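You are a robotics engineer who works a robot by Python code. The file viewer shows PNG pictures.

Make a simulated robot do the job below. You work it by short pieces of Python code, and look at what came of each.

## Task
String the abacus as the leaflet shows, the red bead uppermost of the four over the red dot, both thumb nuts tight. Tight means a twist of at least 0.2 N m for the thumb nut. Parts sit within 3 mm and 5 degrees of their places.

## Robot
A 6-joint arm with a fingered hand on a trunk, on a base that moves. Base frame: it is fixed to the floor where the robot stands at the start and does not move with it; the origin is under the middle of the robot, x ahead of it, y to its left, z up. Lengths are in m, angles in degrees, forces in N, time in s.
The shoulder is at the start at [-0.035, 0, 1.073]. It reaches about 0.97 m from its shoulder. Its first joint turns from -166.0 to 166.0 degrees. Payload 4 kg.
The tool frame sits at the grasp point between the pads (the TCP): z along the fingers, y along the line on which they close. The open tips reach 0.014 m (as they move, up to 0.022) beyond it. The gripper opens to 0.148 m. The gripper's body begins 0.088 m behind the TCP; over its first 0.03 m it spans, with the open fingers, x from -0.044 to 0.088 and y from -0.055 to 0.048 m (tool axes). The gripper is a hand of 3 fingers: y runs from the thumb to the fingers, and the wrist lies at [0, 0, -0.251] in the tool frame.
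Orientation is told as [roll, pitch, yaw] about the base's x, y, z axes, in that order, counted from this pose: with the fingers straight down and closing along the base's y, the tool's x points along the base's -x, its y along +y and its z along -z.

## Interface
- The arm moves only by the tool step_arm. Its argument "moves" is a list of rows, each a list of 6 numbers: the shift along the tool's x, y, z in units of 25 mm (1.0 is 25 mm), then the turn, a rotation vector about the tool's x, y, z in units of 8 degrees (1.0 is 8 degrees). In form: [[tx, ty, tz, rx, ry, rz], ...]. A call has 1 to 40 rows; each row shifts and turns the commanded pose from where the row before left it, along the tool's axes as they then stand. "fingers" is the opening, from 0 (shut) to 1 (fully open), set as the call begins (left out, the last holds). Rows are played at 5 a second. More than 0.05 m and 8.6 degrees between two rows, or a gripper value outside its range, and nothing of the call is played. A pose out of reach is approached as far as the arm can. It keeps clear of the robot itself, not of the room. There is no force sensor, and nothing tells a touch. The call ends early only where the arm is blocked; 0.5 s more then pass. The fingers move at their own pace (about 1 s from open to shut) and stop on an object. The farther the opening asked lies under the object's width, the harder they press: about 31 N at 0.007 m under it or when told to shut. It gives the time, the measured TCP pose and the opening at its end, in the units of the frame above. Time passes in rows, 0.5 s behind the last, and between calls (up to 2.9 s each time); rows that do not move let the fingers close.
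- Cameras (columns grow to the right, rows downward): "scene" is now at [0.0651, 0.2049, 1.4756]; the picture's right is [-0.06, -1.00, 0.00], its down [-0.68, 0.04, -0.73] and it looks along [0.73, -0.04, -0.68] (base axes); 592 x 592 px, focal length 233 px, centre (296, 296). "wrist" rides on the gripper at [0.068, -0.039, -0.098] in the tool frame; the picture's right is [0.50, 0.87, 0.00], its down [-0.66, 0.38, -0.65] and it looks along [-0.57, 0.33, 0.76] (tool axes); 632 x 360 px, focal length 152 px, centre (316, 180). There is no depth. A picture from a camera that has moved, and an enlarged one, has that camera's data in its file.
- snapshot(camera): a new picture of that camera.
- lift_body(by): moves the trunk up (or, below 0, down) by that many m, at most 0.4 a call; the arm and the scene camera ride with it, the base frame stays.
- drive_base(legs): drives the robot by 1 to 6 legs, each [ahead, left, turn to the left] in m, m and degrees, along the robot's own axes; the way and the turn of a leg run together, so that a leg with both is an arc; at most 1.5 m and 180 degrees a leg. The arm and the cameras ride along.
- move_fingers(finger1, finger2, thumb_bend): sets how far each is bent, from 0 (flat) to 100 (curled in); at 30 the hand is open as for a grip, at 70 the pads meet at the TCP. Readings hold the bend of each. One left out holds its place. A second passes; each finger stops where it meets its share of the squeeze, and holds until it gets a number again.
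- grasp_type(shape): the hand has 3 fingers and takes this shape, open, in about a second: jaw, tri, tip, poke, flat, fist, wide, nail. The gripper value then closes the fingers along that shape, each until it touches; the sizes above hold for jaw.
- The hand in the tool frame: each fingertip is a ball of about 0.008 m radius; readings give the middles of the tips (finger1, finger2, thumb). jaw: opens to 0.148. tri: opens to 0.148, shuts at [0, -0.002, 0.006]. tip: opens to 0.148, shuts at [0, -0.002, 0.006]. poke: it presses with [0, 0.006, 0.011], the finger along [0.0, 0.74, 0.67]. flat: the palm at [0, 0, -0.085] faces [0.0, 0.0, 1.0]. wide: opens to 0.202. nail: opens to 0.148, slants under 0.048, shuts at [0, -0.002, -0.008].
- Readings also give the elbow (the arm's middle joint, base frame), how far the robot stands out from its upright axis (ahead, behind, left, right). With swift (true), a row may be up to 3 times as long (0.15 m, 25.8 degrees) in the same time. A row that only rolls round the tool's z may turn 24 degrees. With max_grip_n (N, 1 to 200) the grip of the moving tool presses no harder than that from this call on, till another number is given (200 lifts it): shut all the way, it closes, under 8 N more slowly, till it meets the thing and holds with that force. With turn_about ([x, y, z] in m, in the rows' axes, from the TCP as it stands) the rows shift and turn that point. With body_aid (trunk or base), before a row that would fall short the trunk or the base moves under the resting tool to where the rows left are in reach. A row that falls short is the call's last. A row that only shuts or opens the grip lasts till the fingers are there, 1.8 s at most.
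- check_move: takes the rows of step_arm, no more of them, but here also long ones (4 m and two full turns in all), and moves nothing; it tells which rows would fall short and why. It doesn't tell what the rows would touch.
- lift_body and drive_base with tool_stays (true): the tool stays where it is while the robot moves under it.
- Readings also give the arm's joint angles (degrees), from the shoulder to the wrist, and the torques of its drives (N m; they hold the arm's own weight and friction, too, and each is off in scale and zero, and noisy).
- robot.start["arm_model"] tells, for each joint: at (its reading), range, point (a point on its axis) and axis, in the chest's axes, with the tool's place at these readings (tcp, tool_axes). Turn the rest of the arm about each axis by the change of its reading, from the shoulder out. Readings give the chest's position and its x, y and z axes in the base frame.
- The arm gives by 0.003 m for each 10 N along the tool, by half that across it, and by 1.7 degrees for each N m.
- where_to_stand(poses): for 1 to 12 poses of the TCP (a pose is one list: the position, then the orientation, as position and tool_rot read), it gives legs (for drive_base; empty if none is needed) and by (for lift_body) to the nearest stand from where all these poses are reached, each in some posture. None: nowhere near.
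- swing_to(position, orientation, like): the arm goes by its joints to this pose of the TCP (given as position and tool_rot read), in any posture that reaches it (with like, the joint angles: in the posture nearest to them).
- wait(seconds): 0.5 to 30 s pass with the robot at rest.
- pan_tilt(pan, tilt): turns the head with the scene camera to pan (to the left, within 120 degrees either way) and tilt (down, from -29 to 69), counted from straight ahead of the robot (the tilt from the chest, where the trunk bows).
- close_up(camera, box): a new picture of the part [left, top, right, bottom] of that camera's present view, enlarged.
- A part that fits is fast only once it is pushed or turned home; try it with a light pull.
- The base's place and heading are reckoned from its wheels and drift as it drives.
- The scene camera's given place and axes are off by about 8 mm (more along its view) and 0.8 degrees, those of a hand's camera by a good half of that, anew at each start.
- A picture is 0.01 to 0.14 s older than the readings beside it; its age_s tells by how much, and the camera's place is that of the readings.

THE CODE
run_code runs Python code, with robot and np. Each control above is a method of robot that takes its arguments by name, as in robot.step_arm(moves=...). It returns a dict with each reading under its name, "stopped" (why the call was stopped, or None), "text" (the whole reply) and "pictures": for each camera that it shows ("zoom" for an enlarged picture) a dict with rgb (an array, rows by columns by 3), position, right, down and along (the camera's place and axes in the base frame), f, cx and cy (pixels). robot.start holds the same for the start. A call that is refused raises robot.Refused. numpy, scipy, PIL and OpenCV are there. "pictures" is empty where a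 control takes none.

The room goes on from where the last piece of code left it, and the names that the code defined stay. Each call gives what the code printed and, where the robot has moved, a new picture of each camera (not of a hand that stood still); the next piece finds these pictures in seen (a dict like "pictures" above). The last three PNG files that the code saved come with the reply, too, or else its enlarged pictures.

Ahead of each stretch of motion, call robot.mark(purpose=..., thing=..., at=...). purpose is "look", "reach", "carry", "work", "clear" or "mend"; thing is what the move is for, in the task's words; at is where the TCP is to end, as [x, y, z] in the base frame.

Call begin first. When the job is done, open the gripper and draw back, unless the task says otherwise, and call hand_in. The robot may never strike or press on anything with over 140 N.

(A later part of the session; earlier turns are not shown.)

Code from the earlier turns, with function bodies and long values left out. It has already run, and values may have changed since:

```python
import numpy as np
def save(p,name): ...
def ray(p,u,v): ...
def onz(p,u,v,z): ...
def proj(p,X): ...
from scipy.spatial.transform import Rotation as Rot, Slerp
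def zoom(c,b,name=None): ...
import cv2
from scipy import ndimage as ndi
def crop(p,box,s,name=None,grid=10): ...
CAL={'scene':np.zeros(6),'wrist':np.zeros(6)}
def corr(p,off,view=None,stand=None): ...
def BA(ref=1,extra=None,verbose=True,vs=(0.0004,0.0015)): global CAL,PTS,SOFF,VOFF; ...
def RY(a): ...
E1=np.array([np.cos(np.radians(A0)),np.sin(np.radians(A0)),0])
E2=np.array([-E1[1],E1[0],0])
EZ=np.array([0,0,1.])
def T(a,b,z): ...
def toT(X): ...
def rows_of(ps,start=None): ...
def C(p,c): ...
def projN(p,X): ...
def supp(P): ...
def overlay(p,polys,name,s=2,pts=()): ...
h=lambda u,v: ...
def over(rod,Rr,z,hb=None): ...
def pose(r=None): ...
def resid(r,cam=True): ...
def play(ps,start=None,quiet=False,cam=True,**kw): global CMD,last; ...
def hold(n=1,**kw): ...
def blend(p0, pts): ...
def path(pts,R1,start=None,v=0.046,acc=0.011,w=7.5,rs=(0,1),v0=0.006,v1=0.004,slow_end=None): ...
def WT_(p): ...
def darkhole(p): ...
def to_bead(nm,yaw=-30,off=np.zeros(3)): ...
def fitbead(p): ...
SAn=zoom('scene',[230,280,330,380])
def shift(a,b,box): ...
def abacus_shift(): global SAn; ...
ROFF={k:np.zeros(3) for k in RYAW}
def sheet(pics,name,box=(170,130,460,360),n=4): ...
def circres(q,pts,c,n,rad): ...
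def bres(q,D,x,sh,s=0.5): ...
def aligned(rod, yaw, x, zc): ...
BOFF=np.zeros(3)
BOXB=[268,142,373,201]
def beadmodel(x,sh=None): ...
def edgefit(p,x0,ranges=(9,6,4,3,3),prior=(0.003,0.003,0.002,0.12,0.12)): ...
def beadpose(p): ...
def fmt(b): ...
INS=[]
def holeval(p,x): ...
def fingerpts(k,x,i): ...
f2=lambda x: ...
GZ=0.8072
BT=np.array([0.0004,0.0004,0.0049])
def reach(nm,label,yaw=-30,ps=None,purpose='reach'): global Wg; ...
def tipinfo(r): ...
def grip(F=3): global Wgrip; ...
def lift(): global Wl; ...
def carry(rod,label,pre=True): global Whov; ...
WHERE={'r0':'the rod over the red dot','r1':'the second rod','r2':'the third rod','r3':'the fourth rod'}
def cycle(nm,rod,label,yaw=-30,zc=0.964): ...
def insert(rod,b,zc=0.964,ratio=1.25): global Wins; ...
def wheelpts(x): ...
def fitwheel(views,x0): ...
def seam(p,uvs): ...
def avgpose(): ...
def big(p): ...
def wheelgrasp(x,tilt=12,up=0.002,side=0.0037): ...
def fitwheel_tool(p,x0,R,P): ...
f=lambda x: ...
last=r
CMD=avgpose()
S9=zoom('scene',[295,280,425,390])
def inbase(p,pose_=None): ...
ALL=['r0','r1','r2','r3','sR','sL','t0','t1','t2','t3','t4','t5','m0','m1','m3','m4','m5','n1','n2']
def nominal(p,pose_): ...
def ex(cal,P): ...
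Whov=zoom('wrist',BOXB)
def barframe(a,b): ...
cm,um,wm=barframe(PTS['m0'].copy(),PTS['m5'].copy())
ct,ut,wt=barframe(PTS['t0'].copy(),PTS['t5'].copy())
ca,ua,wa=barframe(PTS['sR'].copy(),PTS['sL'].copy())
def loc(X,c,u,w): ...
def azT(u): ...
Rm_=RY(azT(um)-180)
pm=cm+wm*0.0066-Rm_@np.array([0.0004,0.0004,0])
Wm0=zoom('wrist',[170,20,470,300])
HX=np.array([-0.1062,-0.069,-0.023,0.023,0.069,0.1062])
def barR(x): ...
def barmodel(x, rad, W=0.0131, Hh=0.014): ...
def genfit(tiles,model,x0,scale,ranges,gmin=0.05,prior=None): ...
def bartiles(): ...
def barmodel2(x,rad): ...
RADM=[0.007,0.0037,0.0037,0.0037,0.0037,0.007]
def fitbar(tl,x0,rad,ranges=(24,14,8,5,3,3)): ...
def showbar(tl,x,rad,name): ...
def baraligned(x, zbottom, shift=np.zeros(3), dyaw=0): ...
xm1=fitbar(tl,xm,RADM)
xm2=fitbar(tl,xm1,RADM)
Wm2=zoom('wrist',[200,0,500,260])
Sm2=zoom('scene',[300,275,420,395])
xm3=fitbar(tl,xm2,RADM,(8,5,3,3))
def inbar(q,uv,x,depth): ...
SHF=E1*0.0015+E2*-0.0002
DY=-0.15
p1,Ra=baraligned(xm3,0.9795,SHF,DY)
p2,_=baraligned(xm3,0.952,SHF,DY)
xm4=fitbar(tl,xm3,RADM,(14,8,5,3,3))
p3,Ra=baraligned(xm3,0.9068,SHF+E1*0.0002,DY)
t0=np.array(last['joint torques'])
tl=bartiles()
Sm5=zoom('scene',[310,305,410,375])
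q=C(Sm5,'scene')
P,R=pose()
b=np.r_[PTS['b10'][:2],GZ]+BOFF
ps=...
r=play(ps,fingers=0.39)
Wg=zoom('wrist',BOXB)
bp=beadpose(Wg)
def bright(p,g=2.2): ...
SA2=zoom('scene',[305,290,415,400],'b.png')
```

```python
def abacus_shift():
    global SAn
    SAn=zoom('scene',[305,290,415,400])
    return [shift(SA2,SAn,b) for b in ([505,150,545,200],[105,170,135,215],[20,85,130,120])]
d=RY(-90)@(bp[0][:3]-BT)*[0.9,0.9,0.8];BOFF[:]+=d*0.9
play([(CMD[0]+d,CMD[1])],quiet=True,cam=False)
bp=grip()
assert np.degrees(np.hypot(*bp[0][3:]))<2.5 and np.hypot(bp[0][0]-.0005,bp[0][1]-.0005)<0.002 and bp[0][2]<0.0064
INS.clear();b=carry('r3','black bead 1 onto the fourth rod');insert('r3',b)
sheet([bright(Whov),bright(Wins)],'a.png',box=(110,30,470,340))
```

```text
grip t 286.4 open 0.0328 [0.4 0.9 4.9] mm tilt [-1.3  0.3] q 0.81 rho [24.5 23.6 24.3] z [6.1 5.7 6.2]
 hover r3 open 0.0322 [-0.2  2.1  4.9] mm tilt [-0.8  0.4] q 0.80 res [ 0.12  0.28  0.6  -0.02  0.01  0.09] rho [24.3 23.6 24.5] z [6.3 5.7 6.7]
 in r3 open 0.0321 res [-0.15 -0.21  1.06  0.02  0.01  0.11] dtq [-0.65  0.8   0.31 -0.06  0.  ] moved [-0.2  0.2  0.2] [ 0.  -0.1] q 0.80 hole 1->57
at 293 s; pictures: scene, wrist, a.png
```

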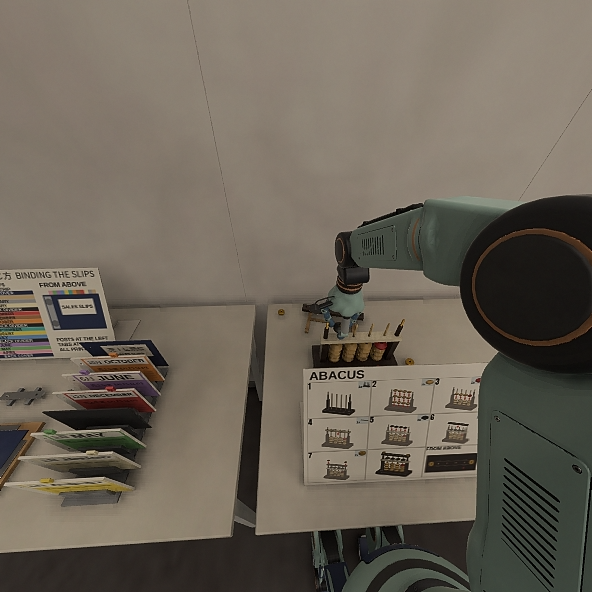

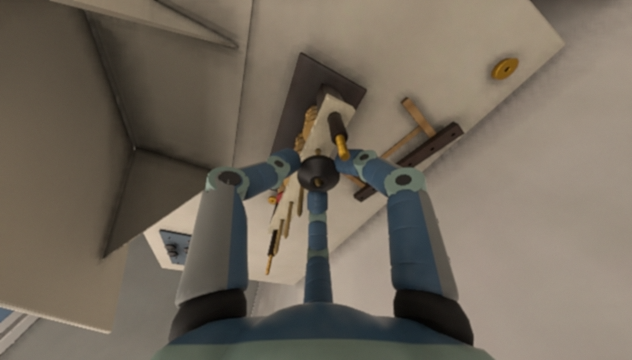

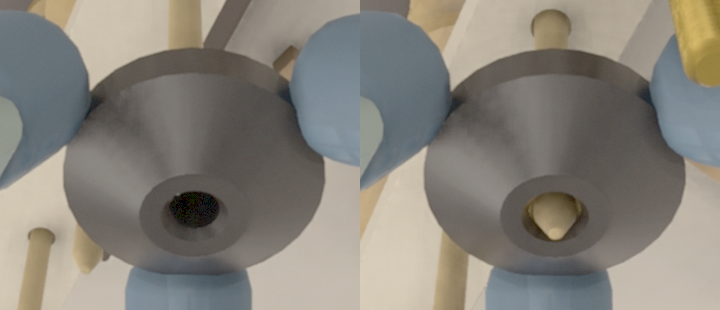

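```python
def cycle(nm,rod,label,yaw=-90,zc=0.964):
    reach(nm,label,yaw)
    bp=grip()
    ok=np.degrees(np.hypot(*bp[0][3:]))<2.6 and np.hypot(bp[0][0]-.0005,bp[0][1]-.0005)<0.0021 and bp[0][2]<0.0064
    assert ok,'grip doubtful'
    b=carry(rod,label+' onto '+WHERE[rod]);insert(rod,b,zc)
    assert holeval(Wins,edgefit(Wins,b[0])[0])>30
print(robot.check_move(moves=rows_of(to_bead('b02',-90,BOFF)))['text'])
INS.clear()
cycle('b01','r2','black bead 2');cycle('b11','r1','black bead 3');cycle('b02','r0','black bead 4')
sheet([bright(p) for p in INS],'a.png',box=(110,30,470,340));save(SAn,'b.png')
```

```text
every row is in reach
fingertips at the last pose, as now bent (base frame): [[0.469, -0.085, 0.8], [0.477, -0.126, 0.8], [0.436, -0.112, 0.8]]
at b01 [-0.8 -0.1  4.8] mm tilt [-0.6  0.3] q 0.82 res [-2.5   1.19 -0.58  0.07  0.01  0.07] abacus [[-0.05, -0.05], [-0.04, -0.02]]
  trimmed [-0.2 -1.3  0.1]
 grip t 300.7 open 0.0301 [0.1 1.3 4.6] mm tilt [-1.7  0.7] q 0.83 rho [24.7 24.  25.9] z [7.5 6.3 6.1]
 hover r2 open 0.0308 [-0.6  2.   4.7] mm tilt [-0. -0.] q 0.81 res [-1.07  0.54  0.89 -0.07  0.07  0.06] rho [24.  24.  24.2] z [5.8 6.3 5.3]
 in r2 open 0.0308 res [-0.51 -0.09  1.91  0.02 -0.02  0.04] dtq [0.19 0.08 0.15 0.03 0.01] moved [-0.2  0.1  0.1] [-0.2 -0.1] q 0.76 hole 2->59
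at b11 [1.4 0.3 5.7] mm tilt [-0.8  0.5] q 0.75 res [-1.3   0.44  0.2   0.05 -0.01  0.12] abacus [[-0.06, -0.07], [-0.02, -0.01]]
 grip t 314.7 open 0.0344 [1.7 0.6 5.6] mm tilt [-0.7 -0. ] q 0.80 rho [25.7 22.3 25.2] z [5.6 5.7 5.5]
 hover r1 open 0.0349 [1.3 1.  5.8] mm tilt [-0.4  0.3] q 0.82 res [ 1.04  0.49  0.59 -0.04  0.04  0.06] rho [24.7 22.3 25.2] z [6.3 5.7 5.5]
 in r1 open 0.0344 res [ 1.08 -0.    1.37 -0.03  0.04  0.06] dtq [-0.25 -2.01  0.32  0.06 -0.1 ] moved [-0.3 -0.3 -0.4] [ 0.4 -0.1] q 0.81 hole 1->50
at b02 [-0.2  1.3  5.5] mm tilt [-0.8  0.4] q 0.83 res [-2.42  0.8   0.41  0.02 -0.05  0.04] abacus [[-0.09, -0.08], [-0.07, -0.02]]
 grip t 328.1 open 0.0339 [-0.2  2.1  5. ] mm tilt [-1.1  0.6] q 0.80 rho [24.  25.1 24. ] z [5.5 6.  5.9]
 hover r0 open 0.0315 [-0.6  3.2  5.8] mm tilt [-0.6  0.5] q 0.76 res [-0.91  0.88  1.27  0.33  0.14 -0.34] rho [23.8 25.1 22.5] z [5.7 6.  6.5]
 in r0 open 0.0315 res [-0.46  0.04  1.39  0.37  0.18 -0.29] dtq [-0.49  0.48  0.53 -0.03 -0.07] moved [-0.2  0.  -0.1] [-0.6 -0.2] q 0.80 hole 2->72
at 335 s; pictures: scene, wrist, a.png, b.png
```

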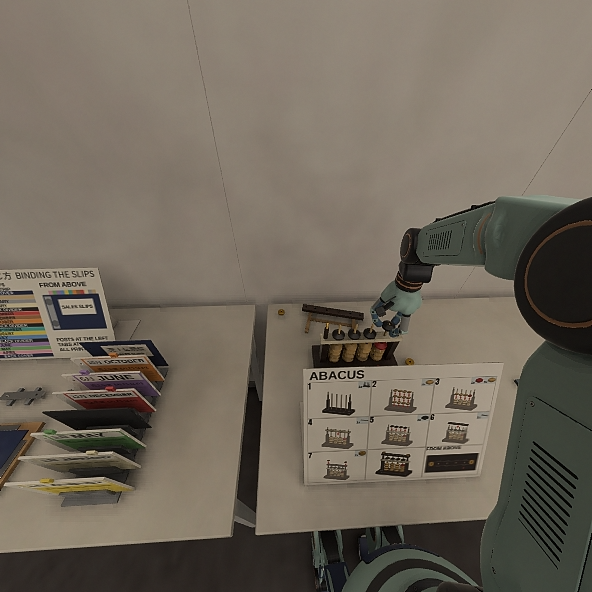

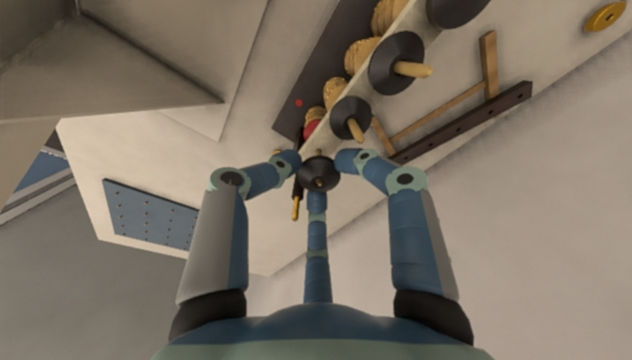

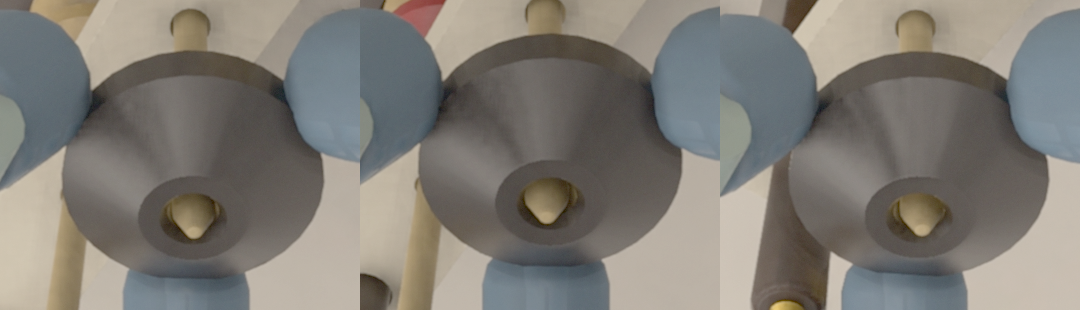

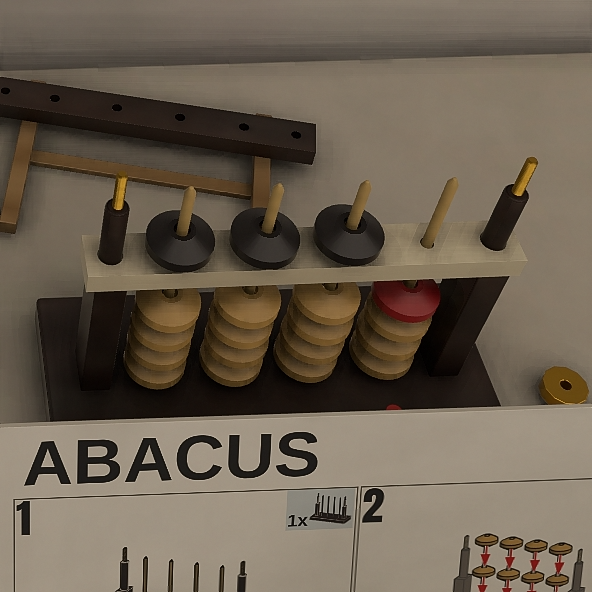

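```python
qs=C(SA2,'scene')
# cross piece: line along the bars; intersect planes through its top edges from two cameras
def edge_tri(obs):
    A=[];b_=[]
    for q,uv in obs:
        o,d=ray(q,*uv);n=np.cross(d,ut);n/=np.linalg.norm(n);A.append([n@wt,n@EZ]);b_.append(n@(o-np.r_[ct[:2],0]))
    return np.linalg.lstsq(np.array(A),np.array(b_),rcond=None)[0]
Wm0p=nominal(Wm0,(pm+[-0.0007,0.0016,0.0012],Rm_));qw=corr(Wm0p,CAL['wrist'])
print('near top edge',edge_tri([(C(S9,'scene'),h(330,470)),(qw,h(820,262))]),'far top edge',edge_tri([(C(S9,'scene'),h(330,463)),(qw,h(845,272))]))
TILT=5
Rt_=Rot.from_rotvec(-ut*np.radians(TILT)).as_matrix()@RY(azT(ut)-180);print(toT(Rt_[:,2]))
pt=ct+E1*0.0012+[0,0,-0.0008]-Rt_@np.array([0,-0.009,-0.0046]);print(toT(pt))
P,R=pose()
ps=[CMD]+path([(np.r_[P[:2],1.025],0.025,0.03),(T(0.90,0.475,1.0),0.07,0.07),(pt-Rt_[:,2]*0.06,0.04,0.03),pt],Rt_,rs=(0.12,0.7),slow_end=(0.02,0.01))
print(len(ps));print(np.array([np.r_[toT(p),np.linalg.norm(toT(p-R_[:,2]*0.251)-[0.2195,0.45,1.073])] for p,R_ in ps]).round(3));print(robot.check_move(moves=rows_of(ps))['text'])
crop(S9,[60,200,290,280],5,'a.png');crop(Wm0,[330,60,520,240],4,'b.png')
```

```text
near top edge [-0.0575  0.8081] far top edge [-0.0373  0.7895]
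[ 0.0843 -0.0223 -0.9962]
[0.9518 0.4767 0.8029]
16
[[0.728 0.374 0.97  0.535]
 [0.728 0.374 0.98  0.538]
 [0.728 0.374 1.    0.545]
 [0.743 0.382 1.021 0.563]
 [0.776 0.402 1.018 0.588]
 [0.813 0.424 1.013 0.616]
 [0.85  0.445 1.007 0.646]
 [0.885 0.464 0.991 0.672]
 [0.911 0.474 0.959 0.688]
 [0.927 0.477 0.919 0.694]
 [0.94  0.478 0.882 0.702]
 [0.947 0.478 0.852 0.707]
 [0.949 0.477 0.831 0.71 ]
 [0.95  0.477 0.82  0.71 ]
 [0.951 0.477 0.811 0.711]
 [0.952 0.477 0.803 0.712]]
every row is in reach
fingertips at the last pose, as now bent (base frame): [[0.851, 0.678, 0.8], [0.849, 0.636, 0.8], [0.815, 0.66, 0.797]]
at 335 s; pictures: scene, wrist, a.png, b.png
```

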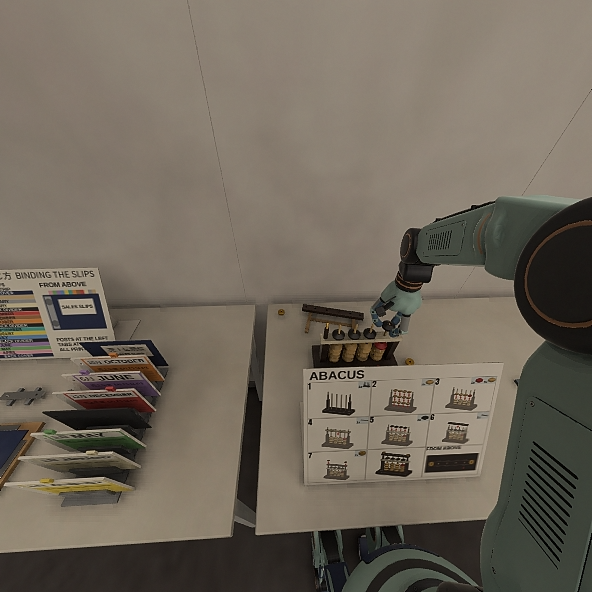

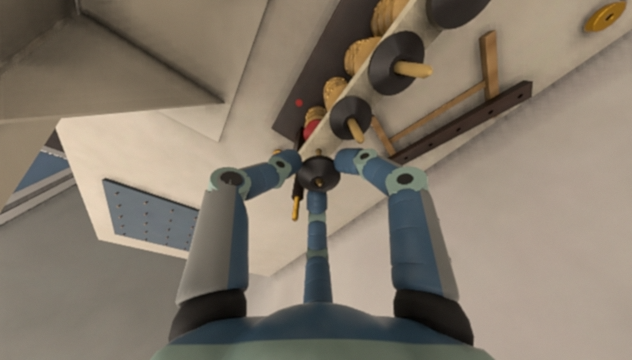

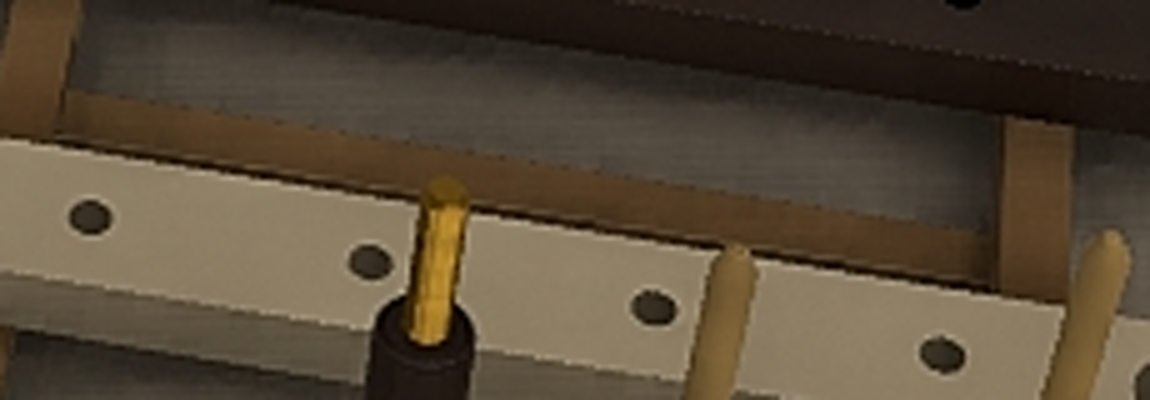

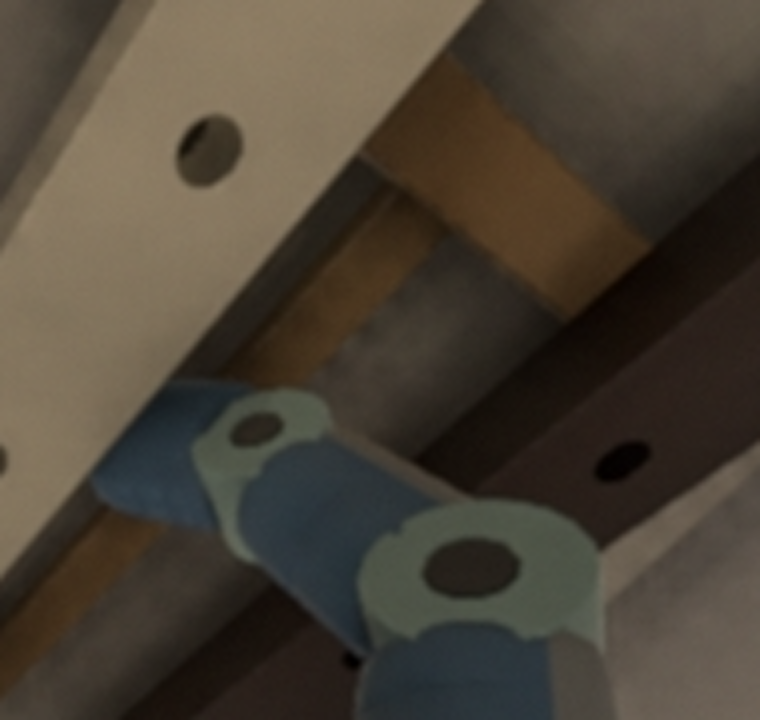

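```python
TILT=6.5
Rt_=Rot.from_rotvec(-ut*np.radians(TILT)).as_matrix()@RY(azT(ut)-180)
pt=ct+E1*0.0012+[0,0,-0.0004]-Rt_@np.array([0,-0.0083,-0.0044]);print(toT(pt))
P,R=pose()
ps=[CMD]+path([(np.r_[P[:2],1.025],0.025,0.03),(T(0.895,0.475,1.0),0.07,0.07),(pt-Rt_[:,2]*0.06,0.04,0.03),pt],Rt_,rs=(0.12,0.65),slow_end=(0.02,0.008))
robot.mark(purpose='reach',thing='top bar',at=[float(x) for x in pt])
r=play(ps,fingers=0.365);print(r['joint angles'],r['joint torques'],toT(r['elbow']),r['fingertips'])
RADT=[0.0037]*6
x0=np.r_[Rt_.T@(ct+E1*0.0012-pt),Rot.from_matrix(Rt_.T@RY(azT(ut)-180)).as_rotvec()];print(x0)
tl=bartiles();xt=fitbar(tl,x0,RADT);showbar(tl,xt,RADT,'a.png');zoom('scene',[280,240,420,380],'b.png')
```

```text
[0.9512 0.4768 0.8036]
t 339.5 pos [0.8373, 0.6588, 0.8061] T [0.9527 0.477  0.8061] rot [6.7, 0.0, -93.7] open 0.0535 bend [55.0, 55.0, 56.0] stop None
   res [[1.42, 0.43, 2.47, -0.01, -0.2, -0.49], [-0.95, 0.93, 1.61, -0.01, -0.22, -0.22]]
[-2.2, 63.4, 0.0, 38.3, -2.8, 62.3, 19.0] [0.09, -36.78, -0.2, -6.74, -0.05, -0.28, 0.04] [0.5871 0.467  1.1447] [[0.0299, 0.0175, 0.0058], [-0.0322, 0.0176, 0.0061], [0.001, -0.0355, 0.0053]]
[ 0.     -0.0083 -0.0048  0.1134 -0.     -0.    ]
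bar [-0.93 -8.97 -3.25] deg [ 7.15  0.05 -0.45] q 0.93 328
at 339 s; pictures: scene, wrist, a.png, b.png
```

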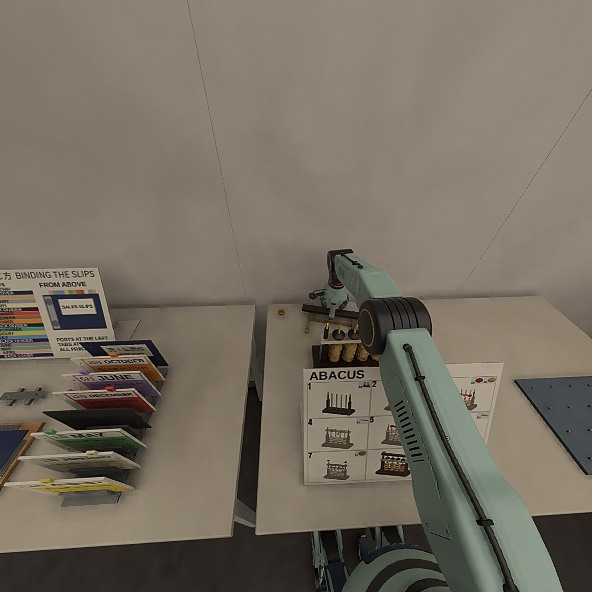

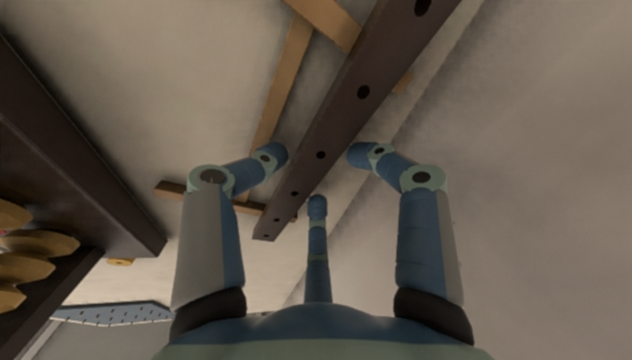

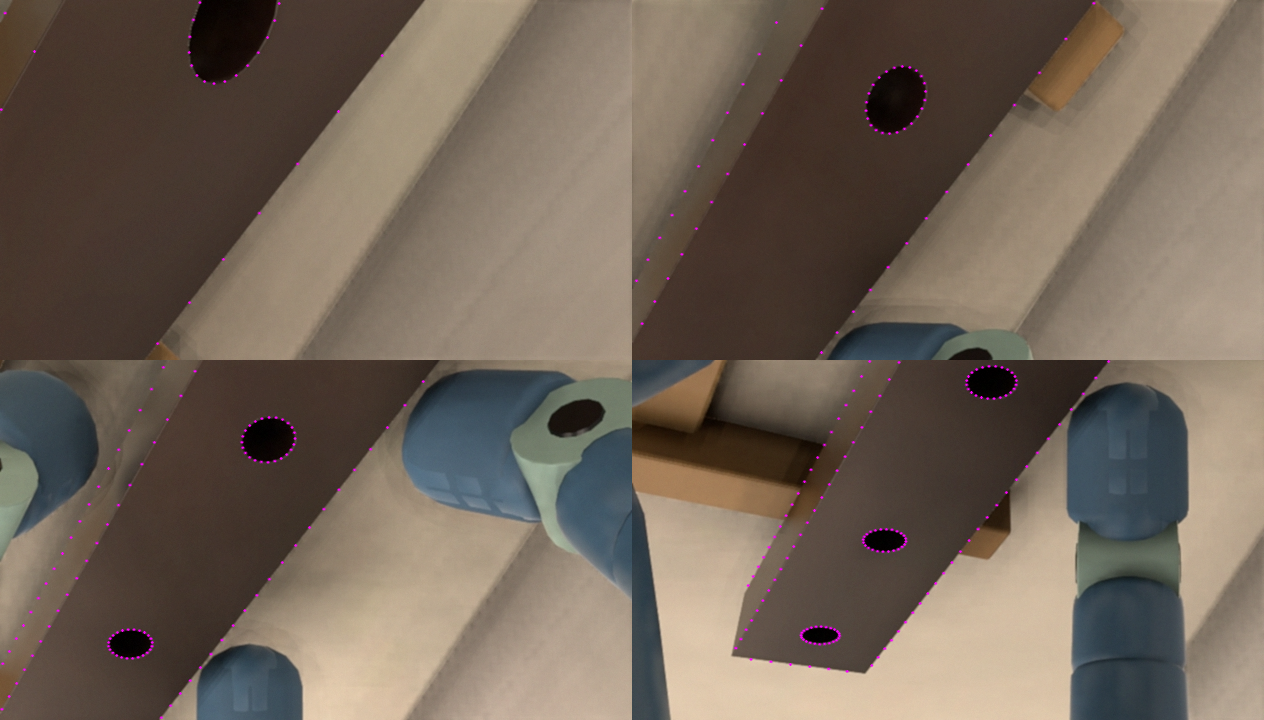

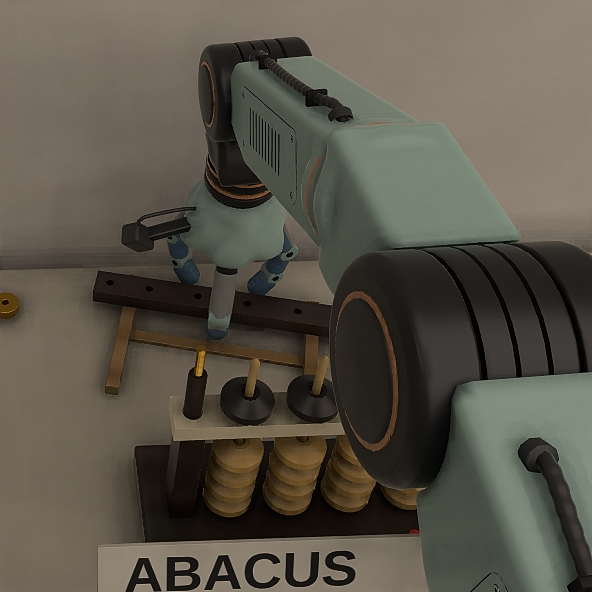

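```python
P,R=pose();dd=np.array([-0.0005,-0.0011,0.0015])
r=play([(P+R@dd,R)],quiet=True,cam=False)
r=hold(1,fingers=0.0,max_grip_n=10);print(r['fingertips'],r['joint torques'])
tl=bartiles();xt0=fitbar(tl,xt-np.r_[dd,0,0,0],RADT)
robot.mark(purpose='carry',thing='top bar onto the studs',at=[float(v) for v in baraligned(xt0,0.964)[0]])
P,R=pose();up=-R[:,2]
r=play([(P+up*0.003,R),(P+up*0.008,R),(P+up*0.015,R)],quiet=True,cam=False)
tl=bartiles();xt1=fitbar(tl,xt0,RADT);print(r['opening'],r['fingertips']);showbar(tl,xt1,RADT,'a.png')
```

```text
t 341.3 pos [0.8361, 0.6577, 0.8043] T [0.9513 0.4761 0.8043] rot [6.7, 0.0, -93.7] open 0.0363 bend [61.0, 59.0, 59.0] stop None
   res [[1.17, -0.22, 2.28, -0.01, -0.2, -0.49], [-0.04, -1.04, 1.0, -0.07, -0.23, -0.26]]
[[0.0198, 0.0119, 0.0073], [-0.0235, 0.0146, 0.0064], [-0.0002, -0.0294, 0.0061]] [-0.08, -37.22, -0.17, -6.26, -0.06, -0.07, 0.09]
bar [-0.14 -6.62 -4.19] deg [ 7.13  0.02 -0.06] q 0.91 323
bar [-2.44 -8.85 -5.47] deg [-1.88  1.93  1.25] q 0.95 324
0.0327 [[0.0091, 0.0101, 0.003], [-0.0142, 0.0112, 0.0029], [-0.0003, -0.0277, 0.0063]]
at 342 s; pictures: scene, wrist, a.png
```

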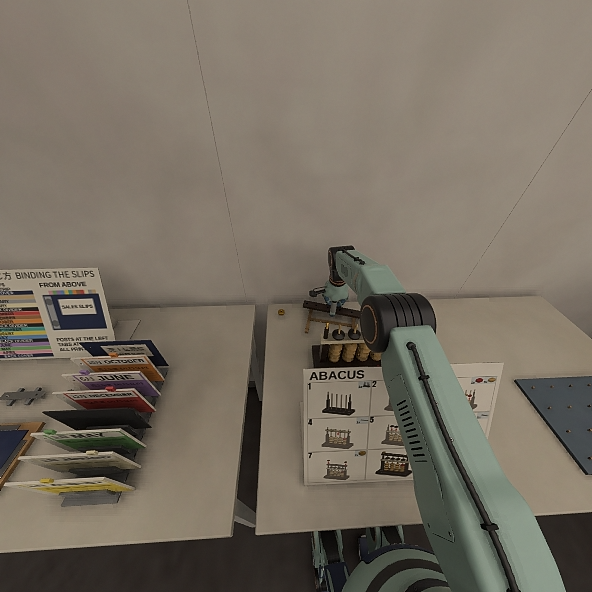

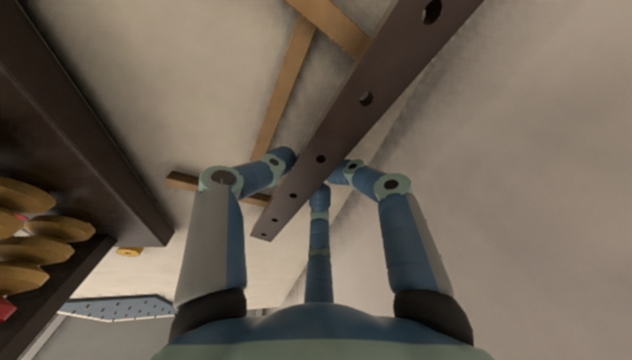

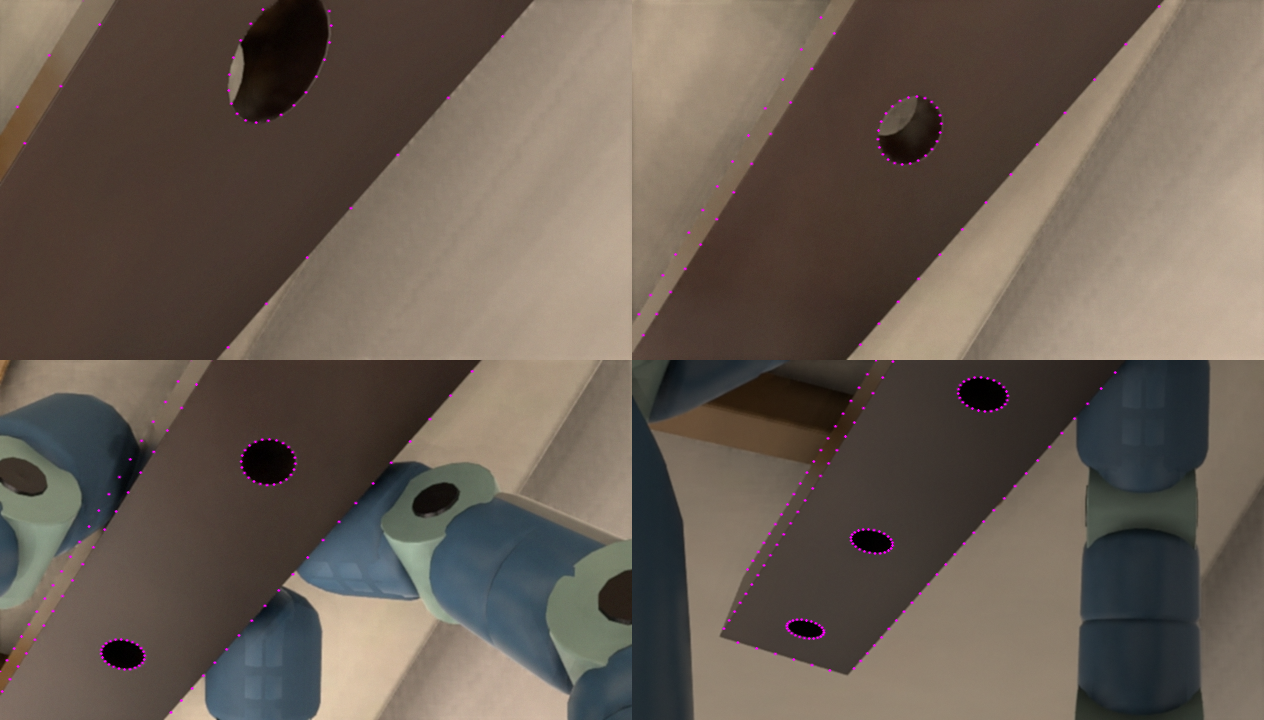

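```python
P,R=pose()
pa,Ra=baraligned(xt1,0.998,E1*0.0013+E2*0.0002,-0.15)
ps=path([(T(0.905,0.474,0.94),0.05,0.04),(T(0.84,0.46,1.035),0.05,0.04),(np.r_[pa[:2],1.03],0.04,0.012),pa],Ra,v=0.035,acc=0.008,rs=(0.25,0.9),slow_end=(0.01,0.008))
print(np.array([np.r_[toT(p),np.linalg.norm(toT(p-R_[:,2]*0.251)-[0.2195,0.45,1.073])] for p,R_ in ps]).round(3))
assert 'every row' in robot.check_move(moves=rows_of(ps))['text']
r=play(ps)
tl=bartiles();xt2=fitbar(tl,xt1,RADT);print(r['opening'],r['fingertips']);showbar(tl,xt2,RADT,'a.png')
def scenebar(x,name,box=(312,292,422,402),s=2):
    S=zoom('scene',box);q=C(S,'scene');pts=[proj(q,CMD[0]+CMD[1]@(x[:3]+barR(x)@[hx,0,0])) for hx in HX]
    overlay(bright(S,1.5),[],name,s=s,pts=[proj(q,PTS[k]) for k in ALL[:6]]+pts);return S
St2=scenebar(xt2,'b.png')
```

```text
[[0.945 0.477 0.826 0.699]
 [0.94  0.476 0.841 0.694]
 [0.932 0.476 0.863 0.687]
 [0.922 0.475 0.891 0.679]
 [0.91  0.474 0.922 0.675]
 [0.896 0.472 0.951 0.67 ]
 [0.878 0.468 0.979 0.664]
 [0.859 0.464 1.005 0.657]
 [0.834 0.46  1.026 0.644]
 [0.803 0.455 1.033 0.622]
 [0.775 0.45  1.032 0.599]
 [0.753 0.447 1.028 0.58 ]
 [0.741 0.445 1.021 0.566]
 [0.741 0.445 1.012 0.562]
 [0.741 0.445 1.006 0.56 ]]
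t 345.8 pos [0.6375, 0.5857, 1.0073] T [0.7423 0.4456 1.0073] rot [-1.9, -1.9, -77.6] open 0.0318 bend [69.0, 66.0, 59.0] stop None
   res [[1.62, 0.71, 1.44, 0.01, -0.01, -0.14], [-1.67, -1.16, 0.34, -0.02, 0.07, -0.14]]
bar [ -2.66 -10.12  -4.86] deg [-1.69  2.59  1.33] q 0.94 313
0.0318 [[0.009, 0.0089, 0.0039], [-0.0155, 0.009, 0.0039], [0.0003, -0.0297, 0.0066]]
at 346 s; pictures: scene, wrist, a.png, b.png
```

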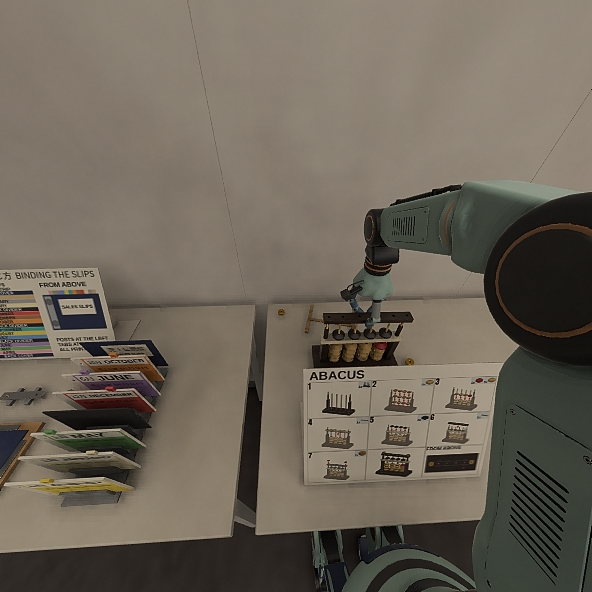

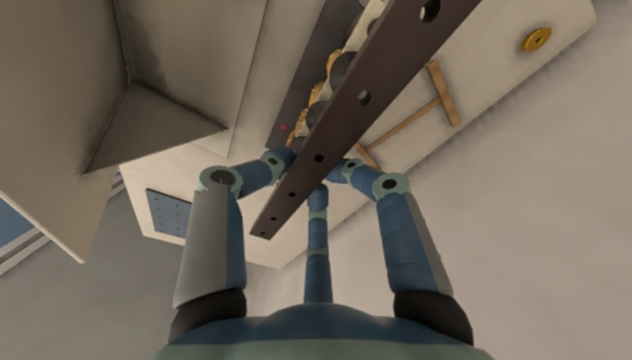

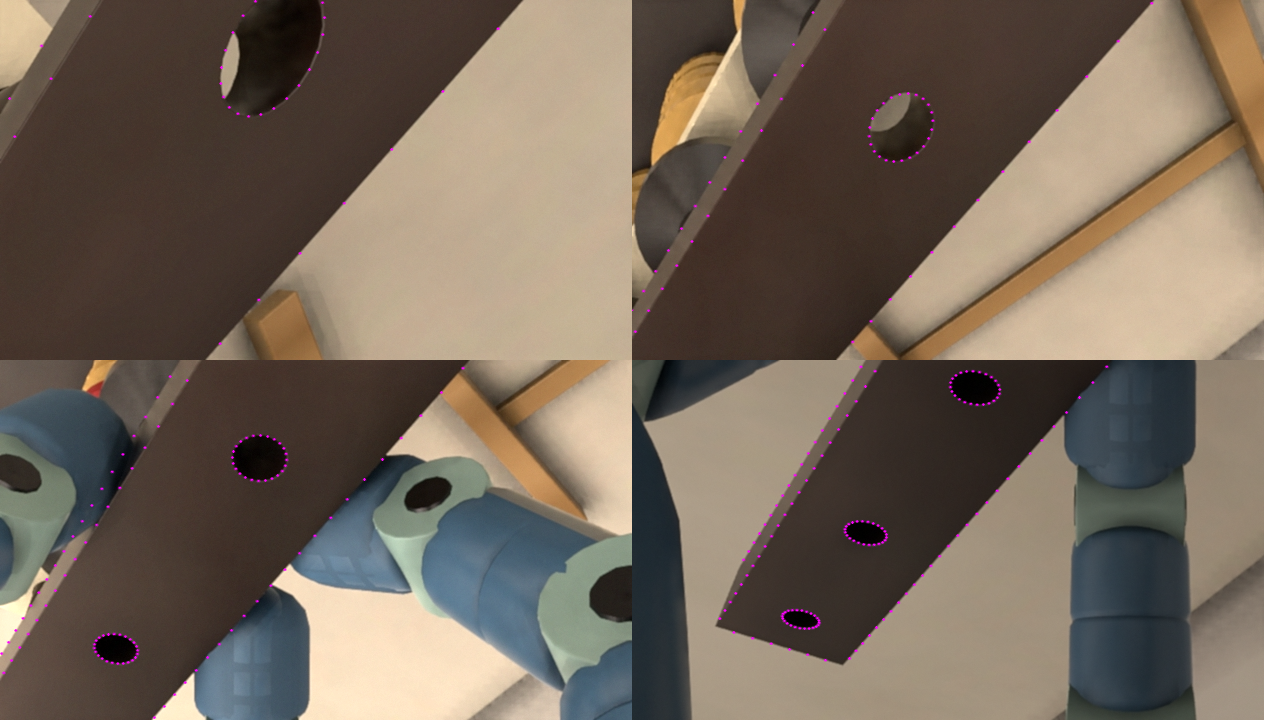

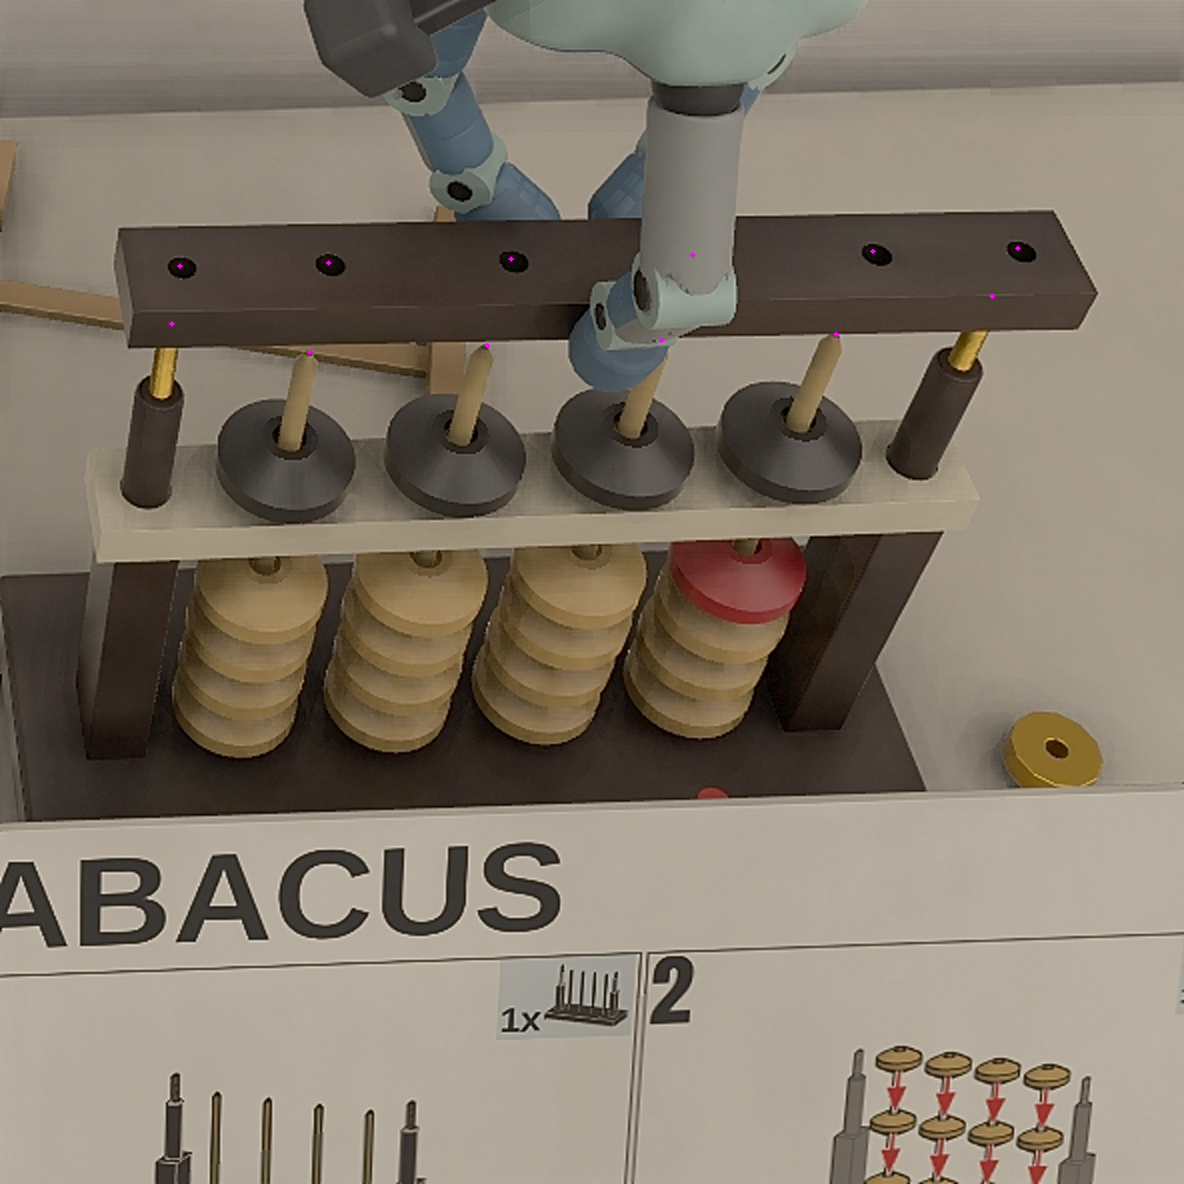

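```python
Wt2=zoom('wrist',[200,0,500,260]);Wt3=zoom('wrist',[400,20,560,150])
poseM=baraligned(xm1,1.003)
def ortho(q,c,z,half=0.03,res=0.0003):
    g=np.arange(-half,half,res);a,b=np.meshgrid(g,g);X=T(c[0],c[1],z)+a.reshape(-1,1)*E1+b.reshape(-1,1)*E2
    uv=projN(q,X)-.5;im=np.asarray(q['rgb']).astype(np.float32)
    return np.stack([ndi.map_coordinates(im[...,k],[uv[:,1],uv[:,0]],order=1) for k in range(3)],-1).reshape(len(g),len(g),3)
def oshift(qa,qb,c,z,half=0.022):
    A=ortho(qa,c,z,half).astype(np.float32);B=ortho(qb,c,z,half+0.006).astype(np.float32)
    m=cv2.matchTemplate(B,A,cv2.TM_CCOEFF_NORMED);y,x=np.unravel_index(m.argmax(),m.shape);sub=lambda l,m_,r:0.5*(l-r)/(l-2*m_+r)
    return (np.array([x+sub(*m[y,x-1:x+2]),y+sub(*m[y-1:y+2,x])])*0.3-6).round(2),round(float(m.max()),2)
qa=inbase(Wm2,poseM);qb=inbase(Wt2)
dot=toT(onz(qa,*h(454,362),0.805));print(dot)
for nm,c,z,hf in [('dot',dot,0.805,0.012),('nut2',toT(PTS['n2']),0.795,0.02),('rack end',toT(cm+um*0.085-wm*0.025),0.7937,0.016),('rack T',toT(cm+um*0.08+wm*0.04),0.792,0.016),('rack T2',toT(cm-um*0.078+wm*0.035),0.792,0.012)]:
    try: print(nm,c.round(3),oshift(qa,qb,c,z,hf))
    except Exception as e: print(nm,e)
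# scene: hole centroids against the model, beam then and top bar now
def holeoff(S,pose_,x,idx,rpx):
    q=C(S,'scene');g=np.asarray(S['rgb']).astype(float).sum(2);out=[]
    for i in idx:
        X=pose_[0]+pose_[1]@(x[:3]+barR(x)@[HX[i],0,0]);c=proj(q,X);yy,xx=np.mgrid[:g.shape[0],:g.shape[1]];roi=np.hypot(xx+.5-c[0],yy+.5-c[1])<rpx[i]
        hi=np.percentile(g[roi],75);w=np.clip((hi*0.85-g)/(hi*0.2),0,1)*roi;uv=np.array([((xx+.5)*w).sum(),((yy+.5)*w).sum()])/w.sum()
        out.append((toT(onz(q,*uv,X[2]))-toT(X))[:2]*1000)
    return np.round(out,2).tolist()
print('beam',holeoff(Sm2,poseM,xm2,[0,1,3,4,5],[19,14,14,14,14,19]))
print('top ',holeoff(St2,CMD,xt2,[0,1,3,4,5],[14]*6))
```

```text
[0.6964 0.3711 0.805 ]
dot [0.696 0.371 0.805] (array([-1.21,  1.53]), 1.0)
nut2 [0.959 0.679 0.796] (array([-2.73,  1.5 ]), 1.0)
rack end oshift.<locals>.<lambda>() missing 1 required positional argument: 'r'
rack T [0.922 0.567 0.808] (array([-3.34,  2.27]), 0.89)
rack T2 [0.878 0.415 0.808] (array([-2.7 ,  2.03]), 0.96)
beam [[-2.44, 1.14], [-2.38, 0.96], [-2.13, 0.86], [-2.06, 0.97], [-1.07, 0.59]]
top  [[-1.27, -0.45], [-1.24, -0.62], [-0.03, -0.42], [-0.8, -0.39], [-0.75, -0.42]]
at 346 s; pictures: 542_zoom.png, 543_zoom.png
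```

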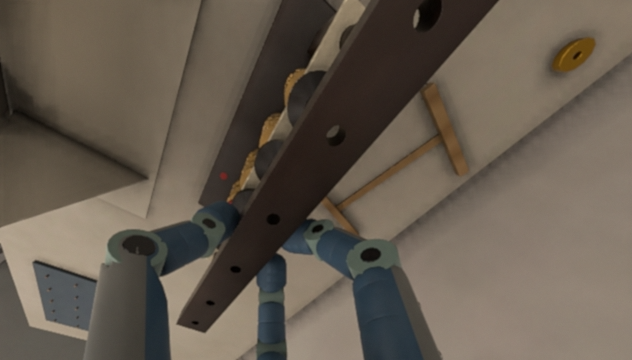

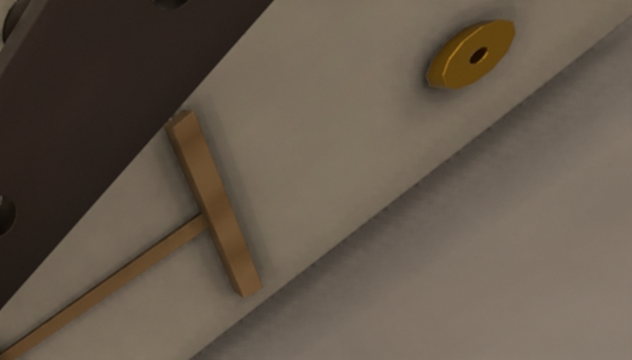

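```python
SHT=E1*0.0006+E2*0.0009
pa,Ra=baraligned(xt2,0.9935,SHT,-0.15)
r=play([(pa+[0,0,0.002],Ra),(pa,Ra)])
tl=bartiles();xt3=fitbar(tl,xt2,RADT,(8,5,3,3));print(r['fingertips'],r['joint torques'])
St3=scenebar(xt3,'b.png');print('top ',holeoff(St3,CMD,xt3,[0,1,3,4,5],[14]*6))
print([ (toT(CMD[0]+CMD[1]@(xt3[:3]+barR(xt3)@[HX[i],0,0.0137]))-toT(PTS[k]))*1000 for i,k in [(0,'sR'),(5,'sL')]])
Wz=zoom('wrist',[345,82,383,112]);overlay(bright(Wz,1.6),[],'a.png',s=1)
```

```text
t 346.5 pos [0.6358, 0.5861, 1.0026] T [0.7407 0.4463 1.0026] rot [-2.1, -2.3, -77.6] open 0.0329 bend [69.0, 66.0, 59.0] stop None
   res [[-0.48, 0.09, 0.68, 0.18, 0.43, -0.24], [-1.48, -0.92, 1.44, 0.14, 0.31, -0.2]]
bar [ -2.51 -10.2   -5.19] deg [-2.74  2.17  1.25] q 0.95 311
[[0.0086, 0.0099, 0.0035], [-0.0141, 0.0095, 0.003], [0.0003, -0.0297, 0.0066]] [-0.04, -26.04, -0.06, -6.19, -0.07, -0.04, 0.07]
top  [[-2.23, -0.31], [-1.87, -0.52], [-0.98, -0.41], [-1.04, -0.38], [-0.74, -0.42]]
[array([0.6951, 0.8452, 3.5444]), array([0.8519, 1.0889, 2.1808])]
at 347 s; pictures: scene, wrist, b.png, a.png
```

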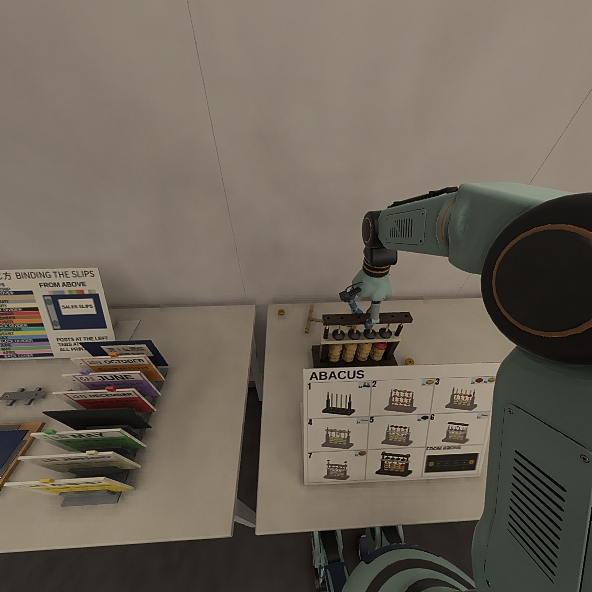

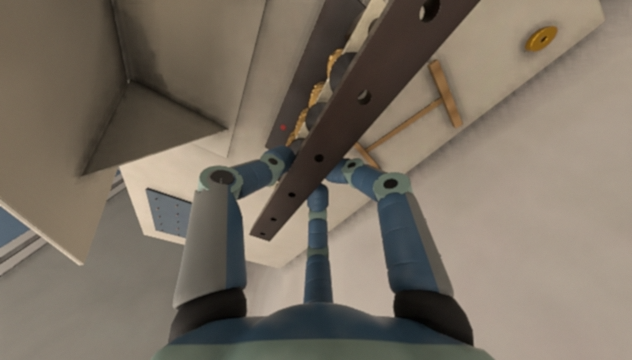

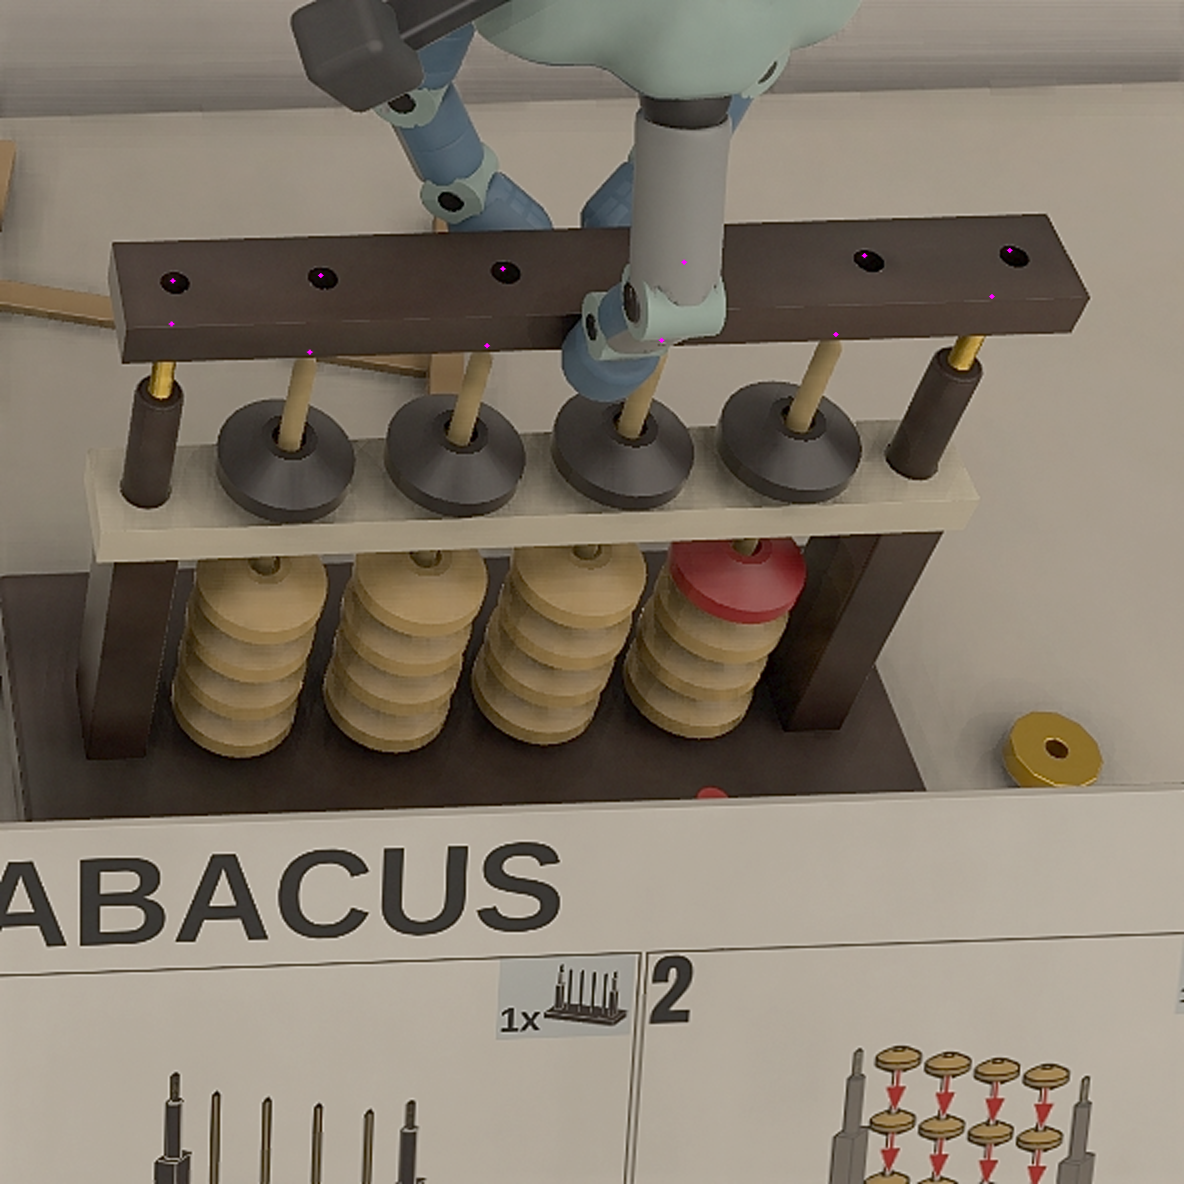

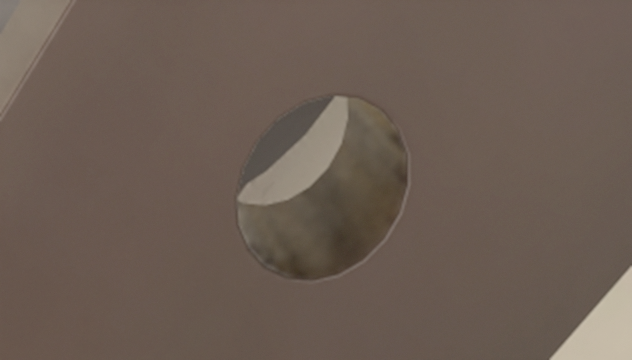

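```python
xa=(xt2+xt3)/2
SHT=E1*0.0009+E2*0.0009
pa,Ra=baraligned(xa,0.9835,SHT,-0.10)
t0=np.array(last['joint torques'])
r=play(path([pa],Ra,v=0.0028,acc=0.002,v0=0.002,v1=0.002));print(np.array(r['joint torques'])-t0,r['fingertips'])
tl=bartiles();xt4=fitbar(tl,xt3,RADT,(14,8,5,3,3));showbar([bright(t,1.5) for t in tl],xt4,RADT,'a.png')
St4=scenebar(xt4,'b.png');print('top ',holeoff(St4,CMD,xt4,[0,1,3,4,5],[14]*6))
print([ (toT(CMD[0]+CMD[1]@(xt4[:3]+barR(xt4)@[HX[i],0,0.0137]))-toT(PTS[k]))*1000 for i,k in [(0,'sR'),(5,'sL')]])
```

```text
t 347.6 pos [0.6375, 0.5865, 0.9931] T [0.7424 0.4463 0.9931] rot [-2.1, -2.3, -77.6] open 0.0329 bend [69.0, 66.0, 59.0] stop None
   res [[0.93, 0.49, 1.42, 0.08, -0.12, -0.24], [0.06, 0.19, 0.69, 0.11, -0.21, -0.19]]
[ 0.02 -0.25 -0.06 -0.05 -0.02  0.03  0.  ] [[0.0086, 0.0099, 0.0035], [-0.0141, 0.0095, 0.003], [0.0003, -0.0297, 0.0066]]
bar [ -2.5  -10.22  -5.21] deg [-2.73  2.19  1.18] q 0.95 313
top  [[-1.1, -0.42], [-1.04, -0.5], [-0.55, -0.19], [-0.64, -0.14], [-0.41, -0.24]]
[array([ 1.0014,  0.8276, -7.0126]), array([ 0.9299,  1.0763, -7.563 ])]
at 348 s; pictures: scene, wrist, a.png, b.png
```

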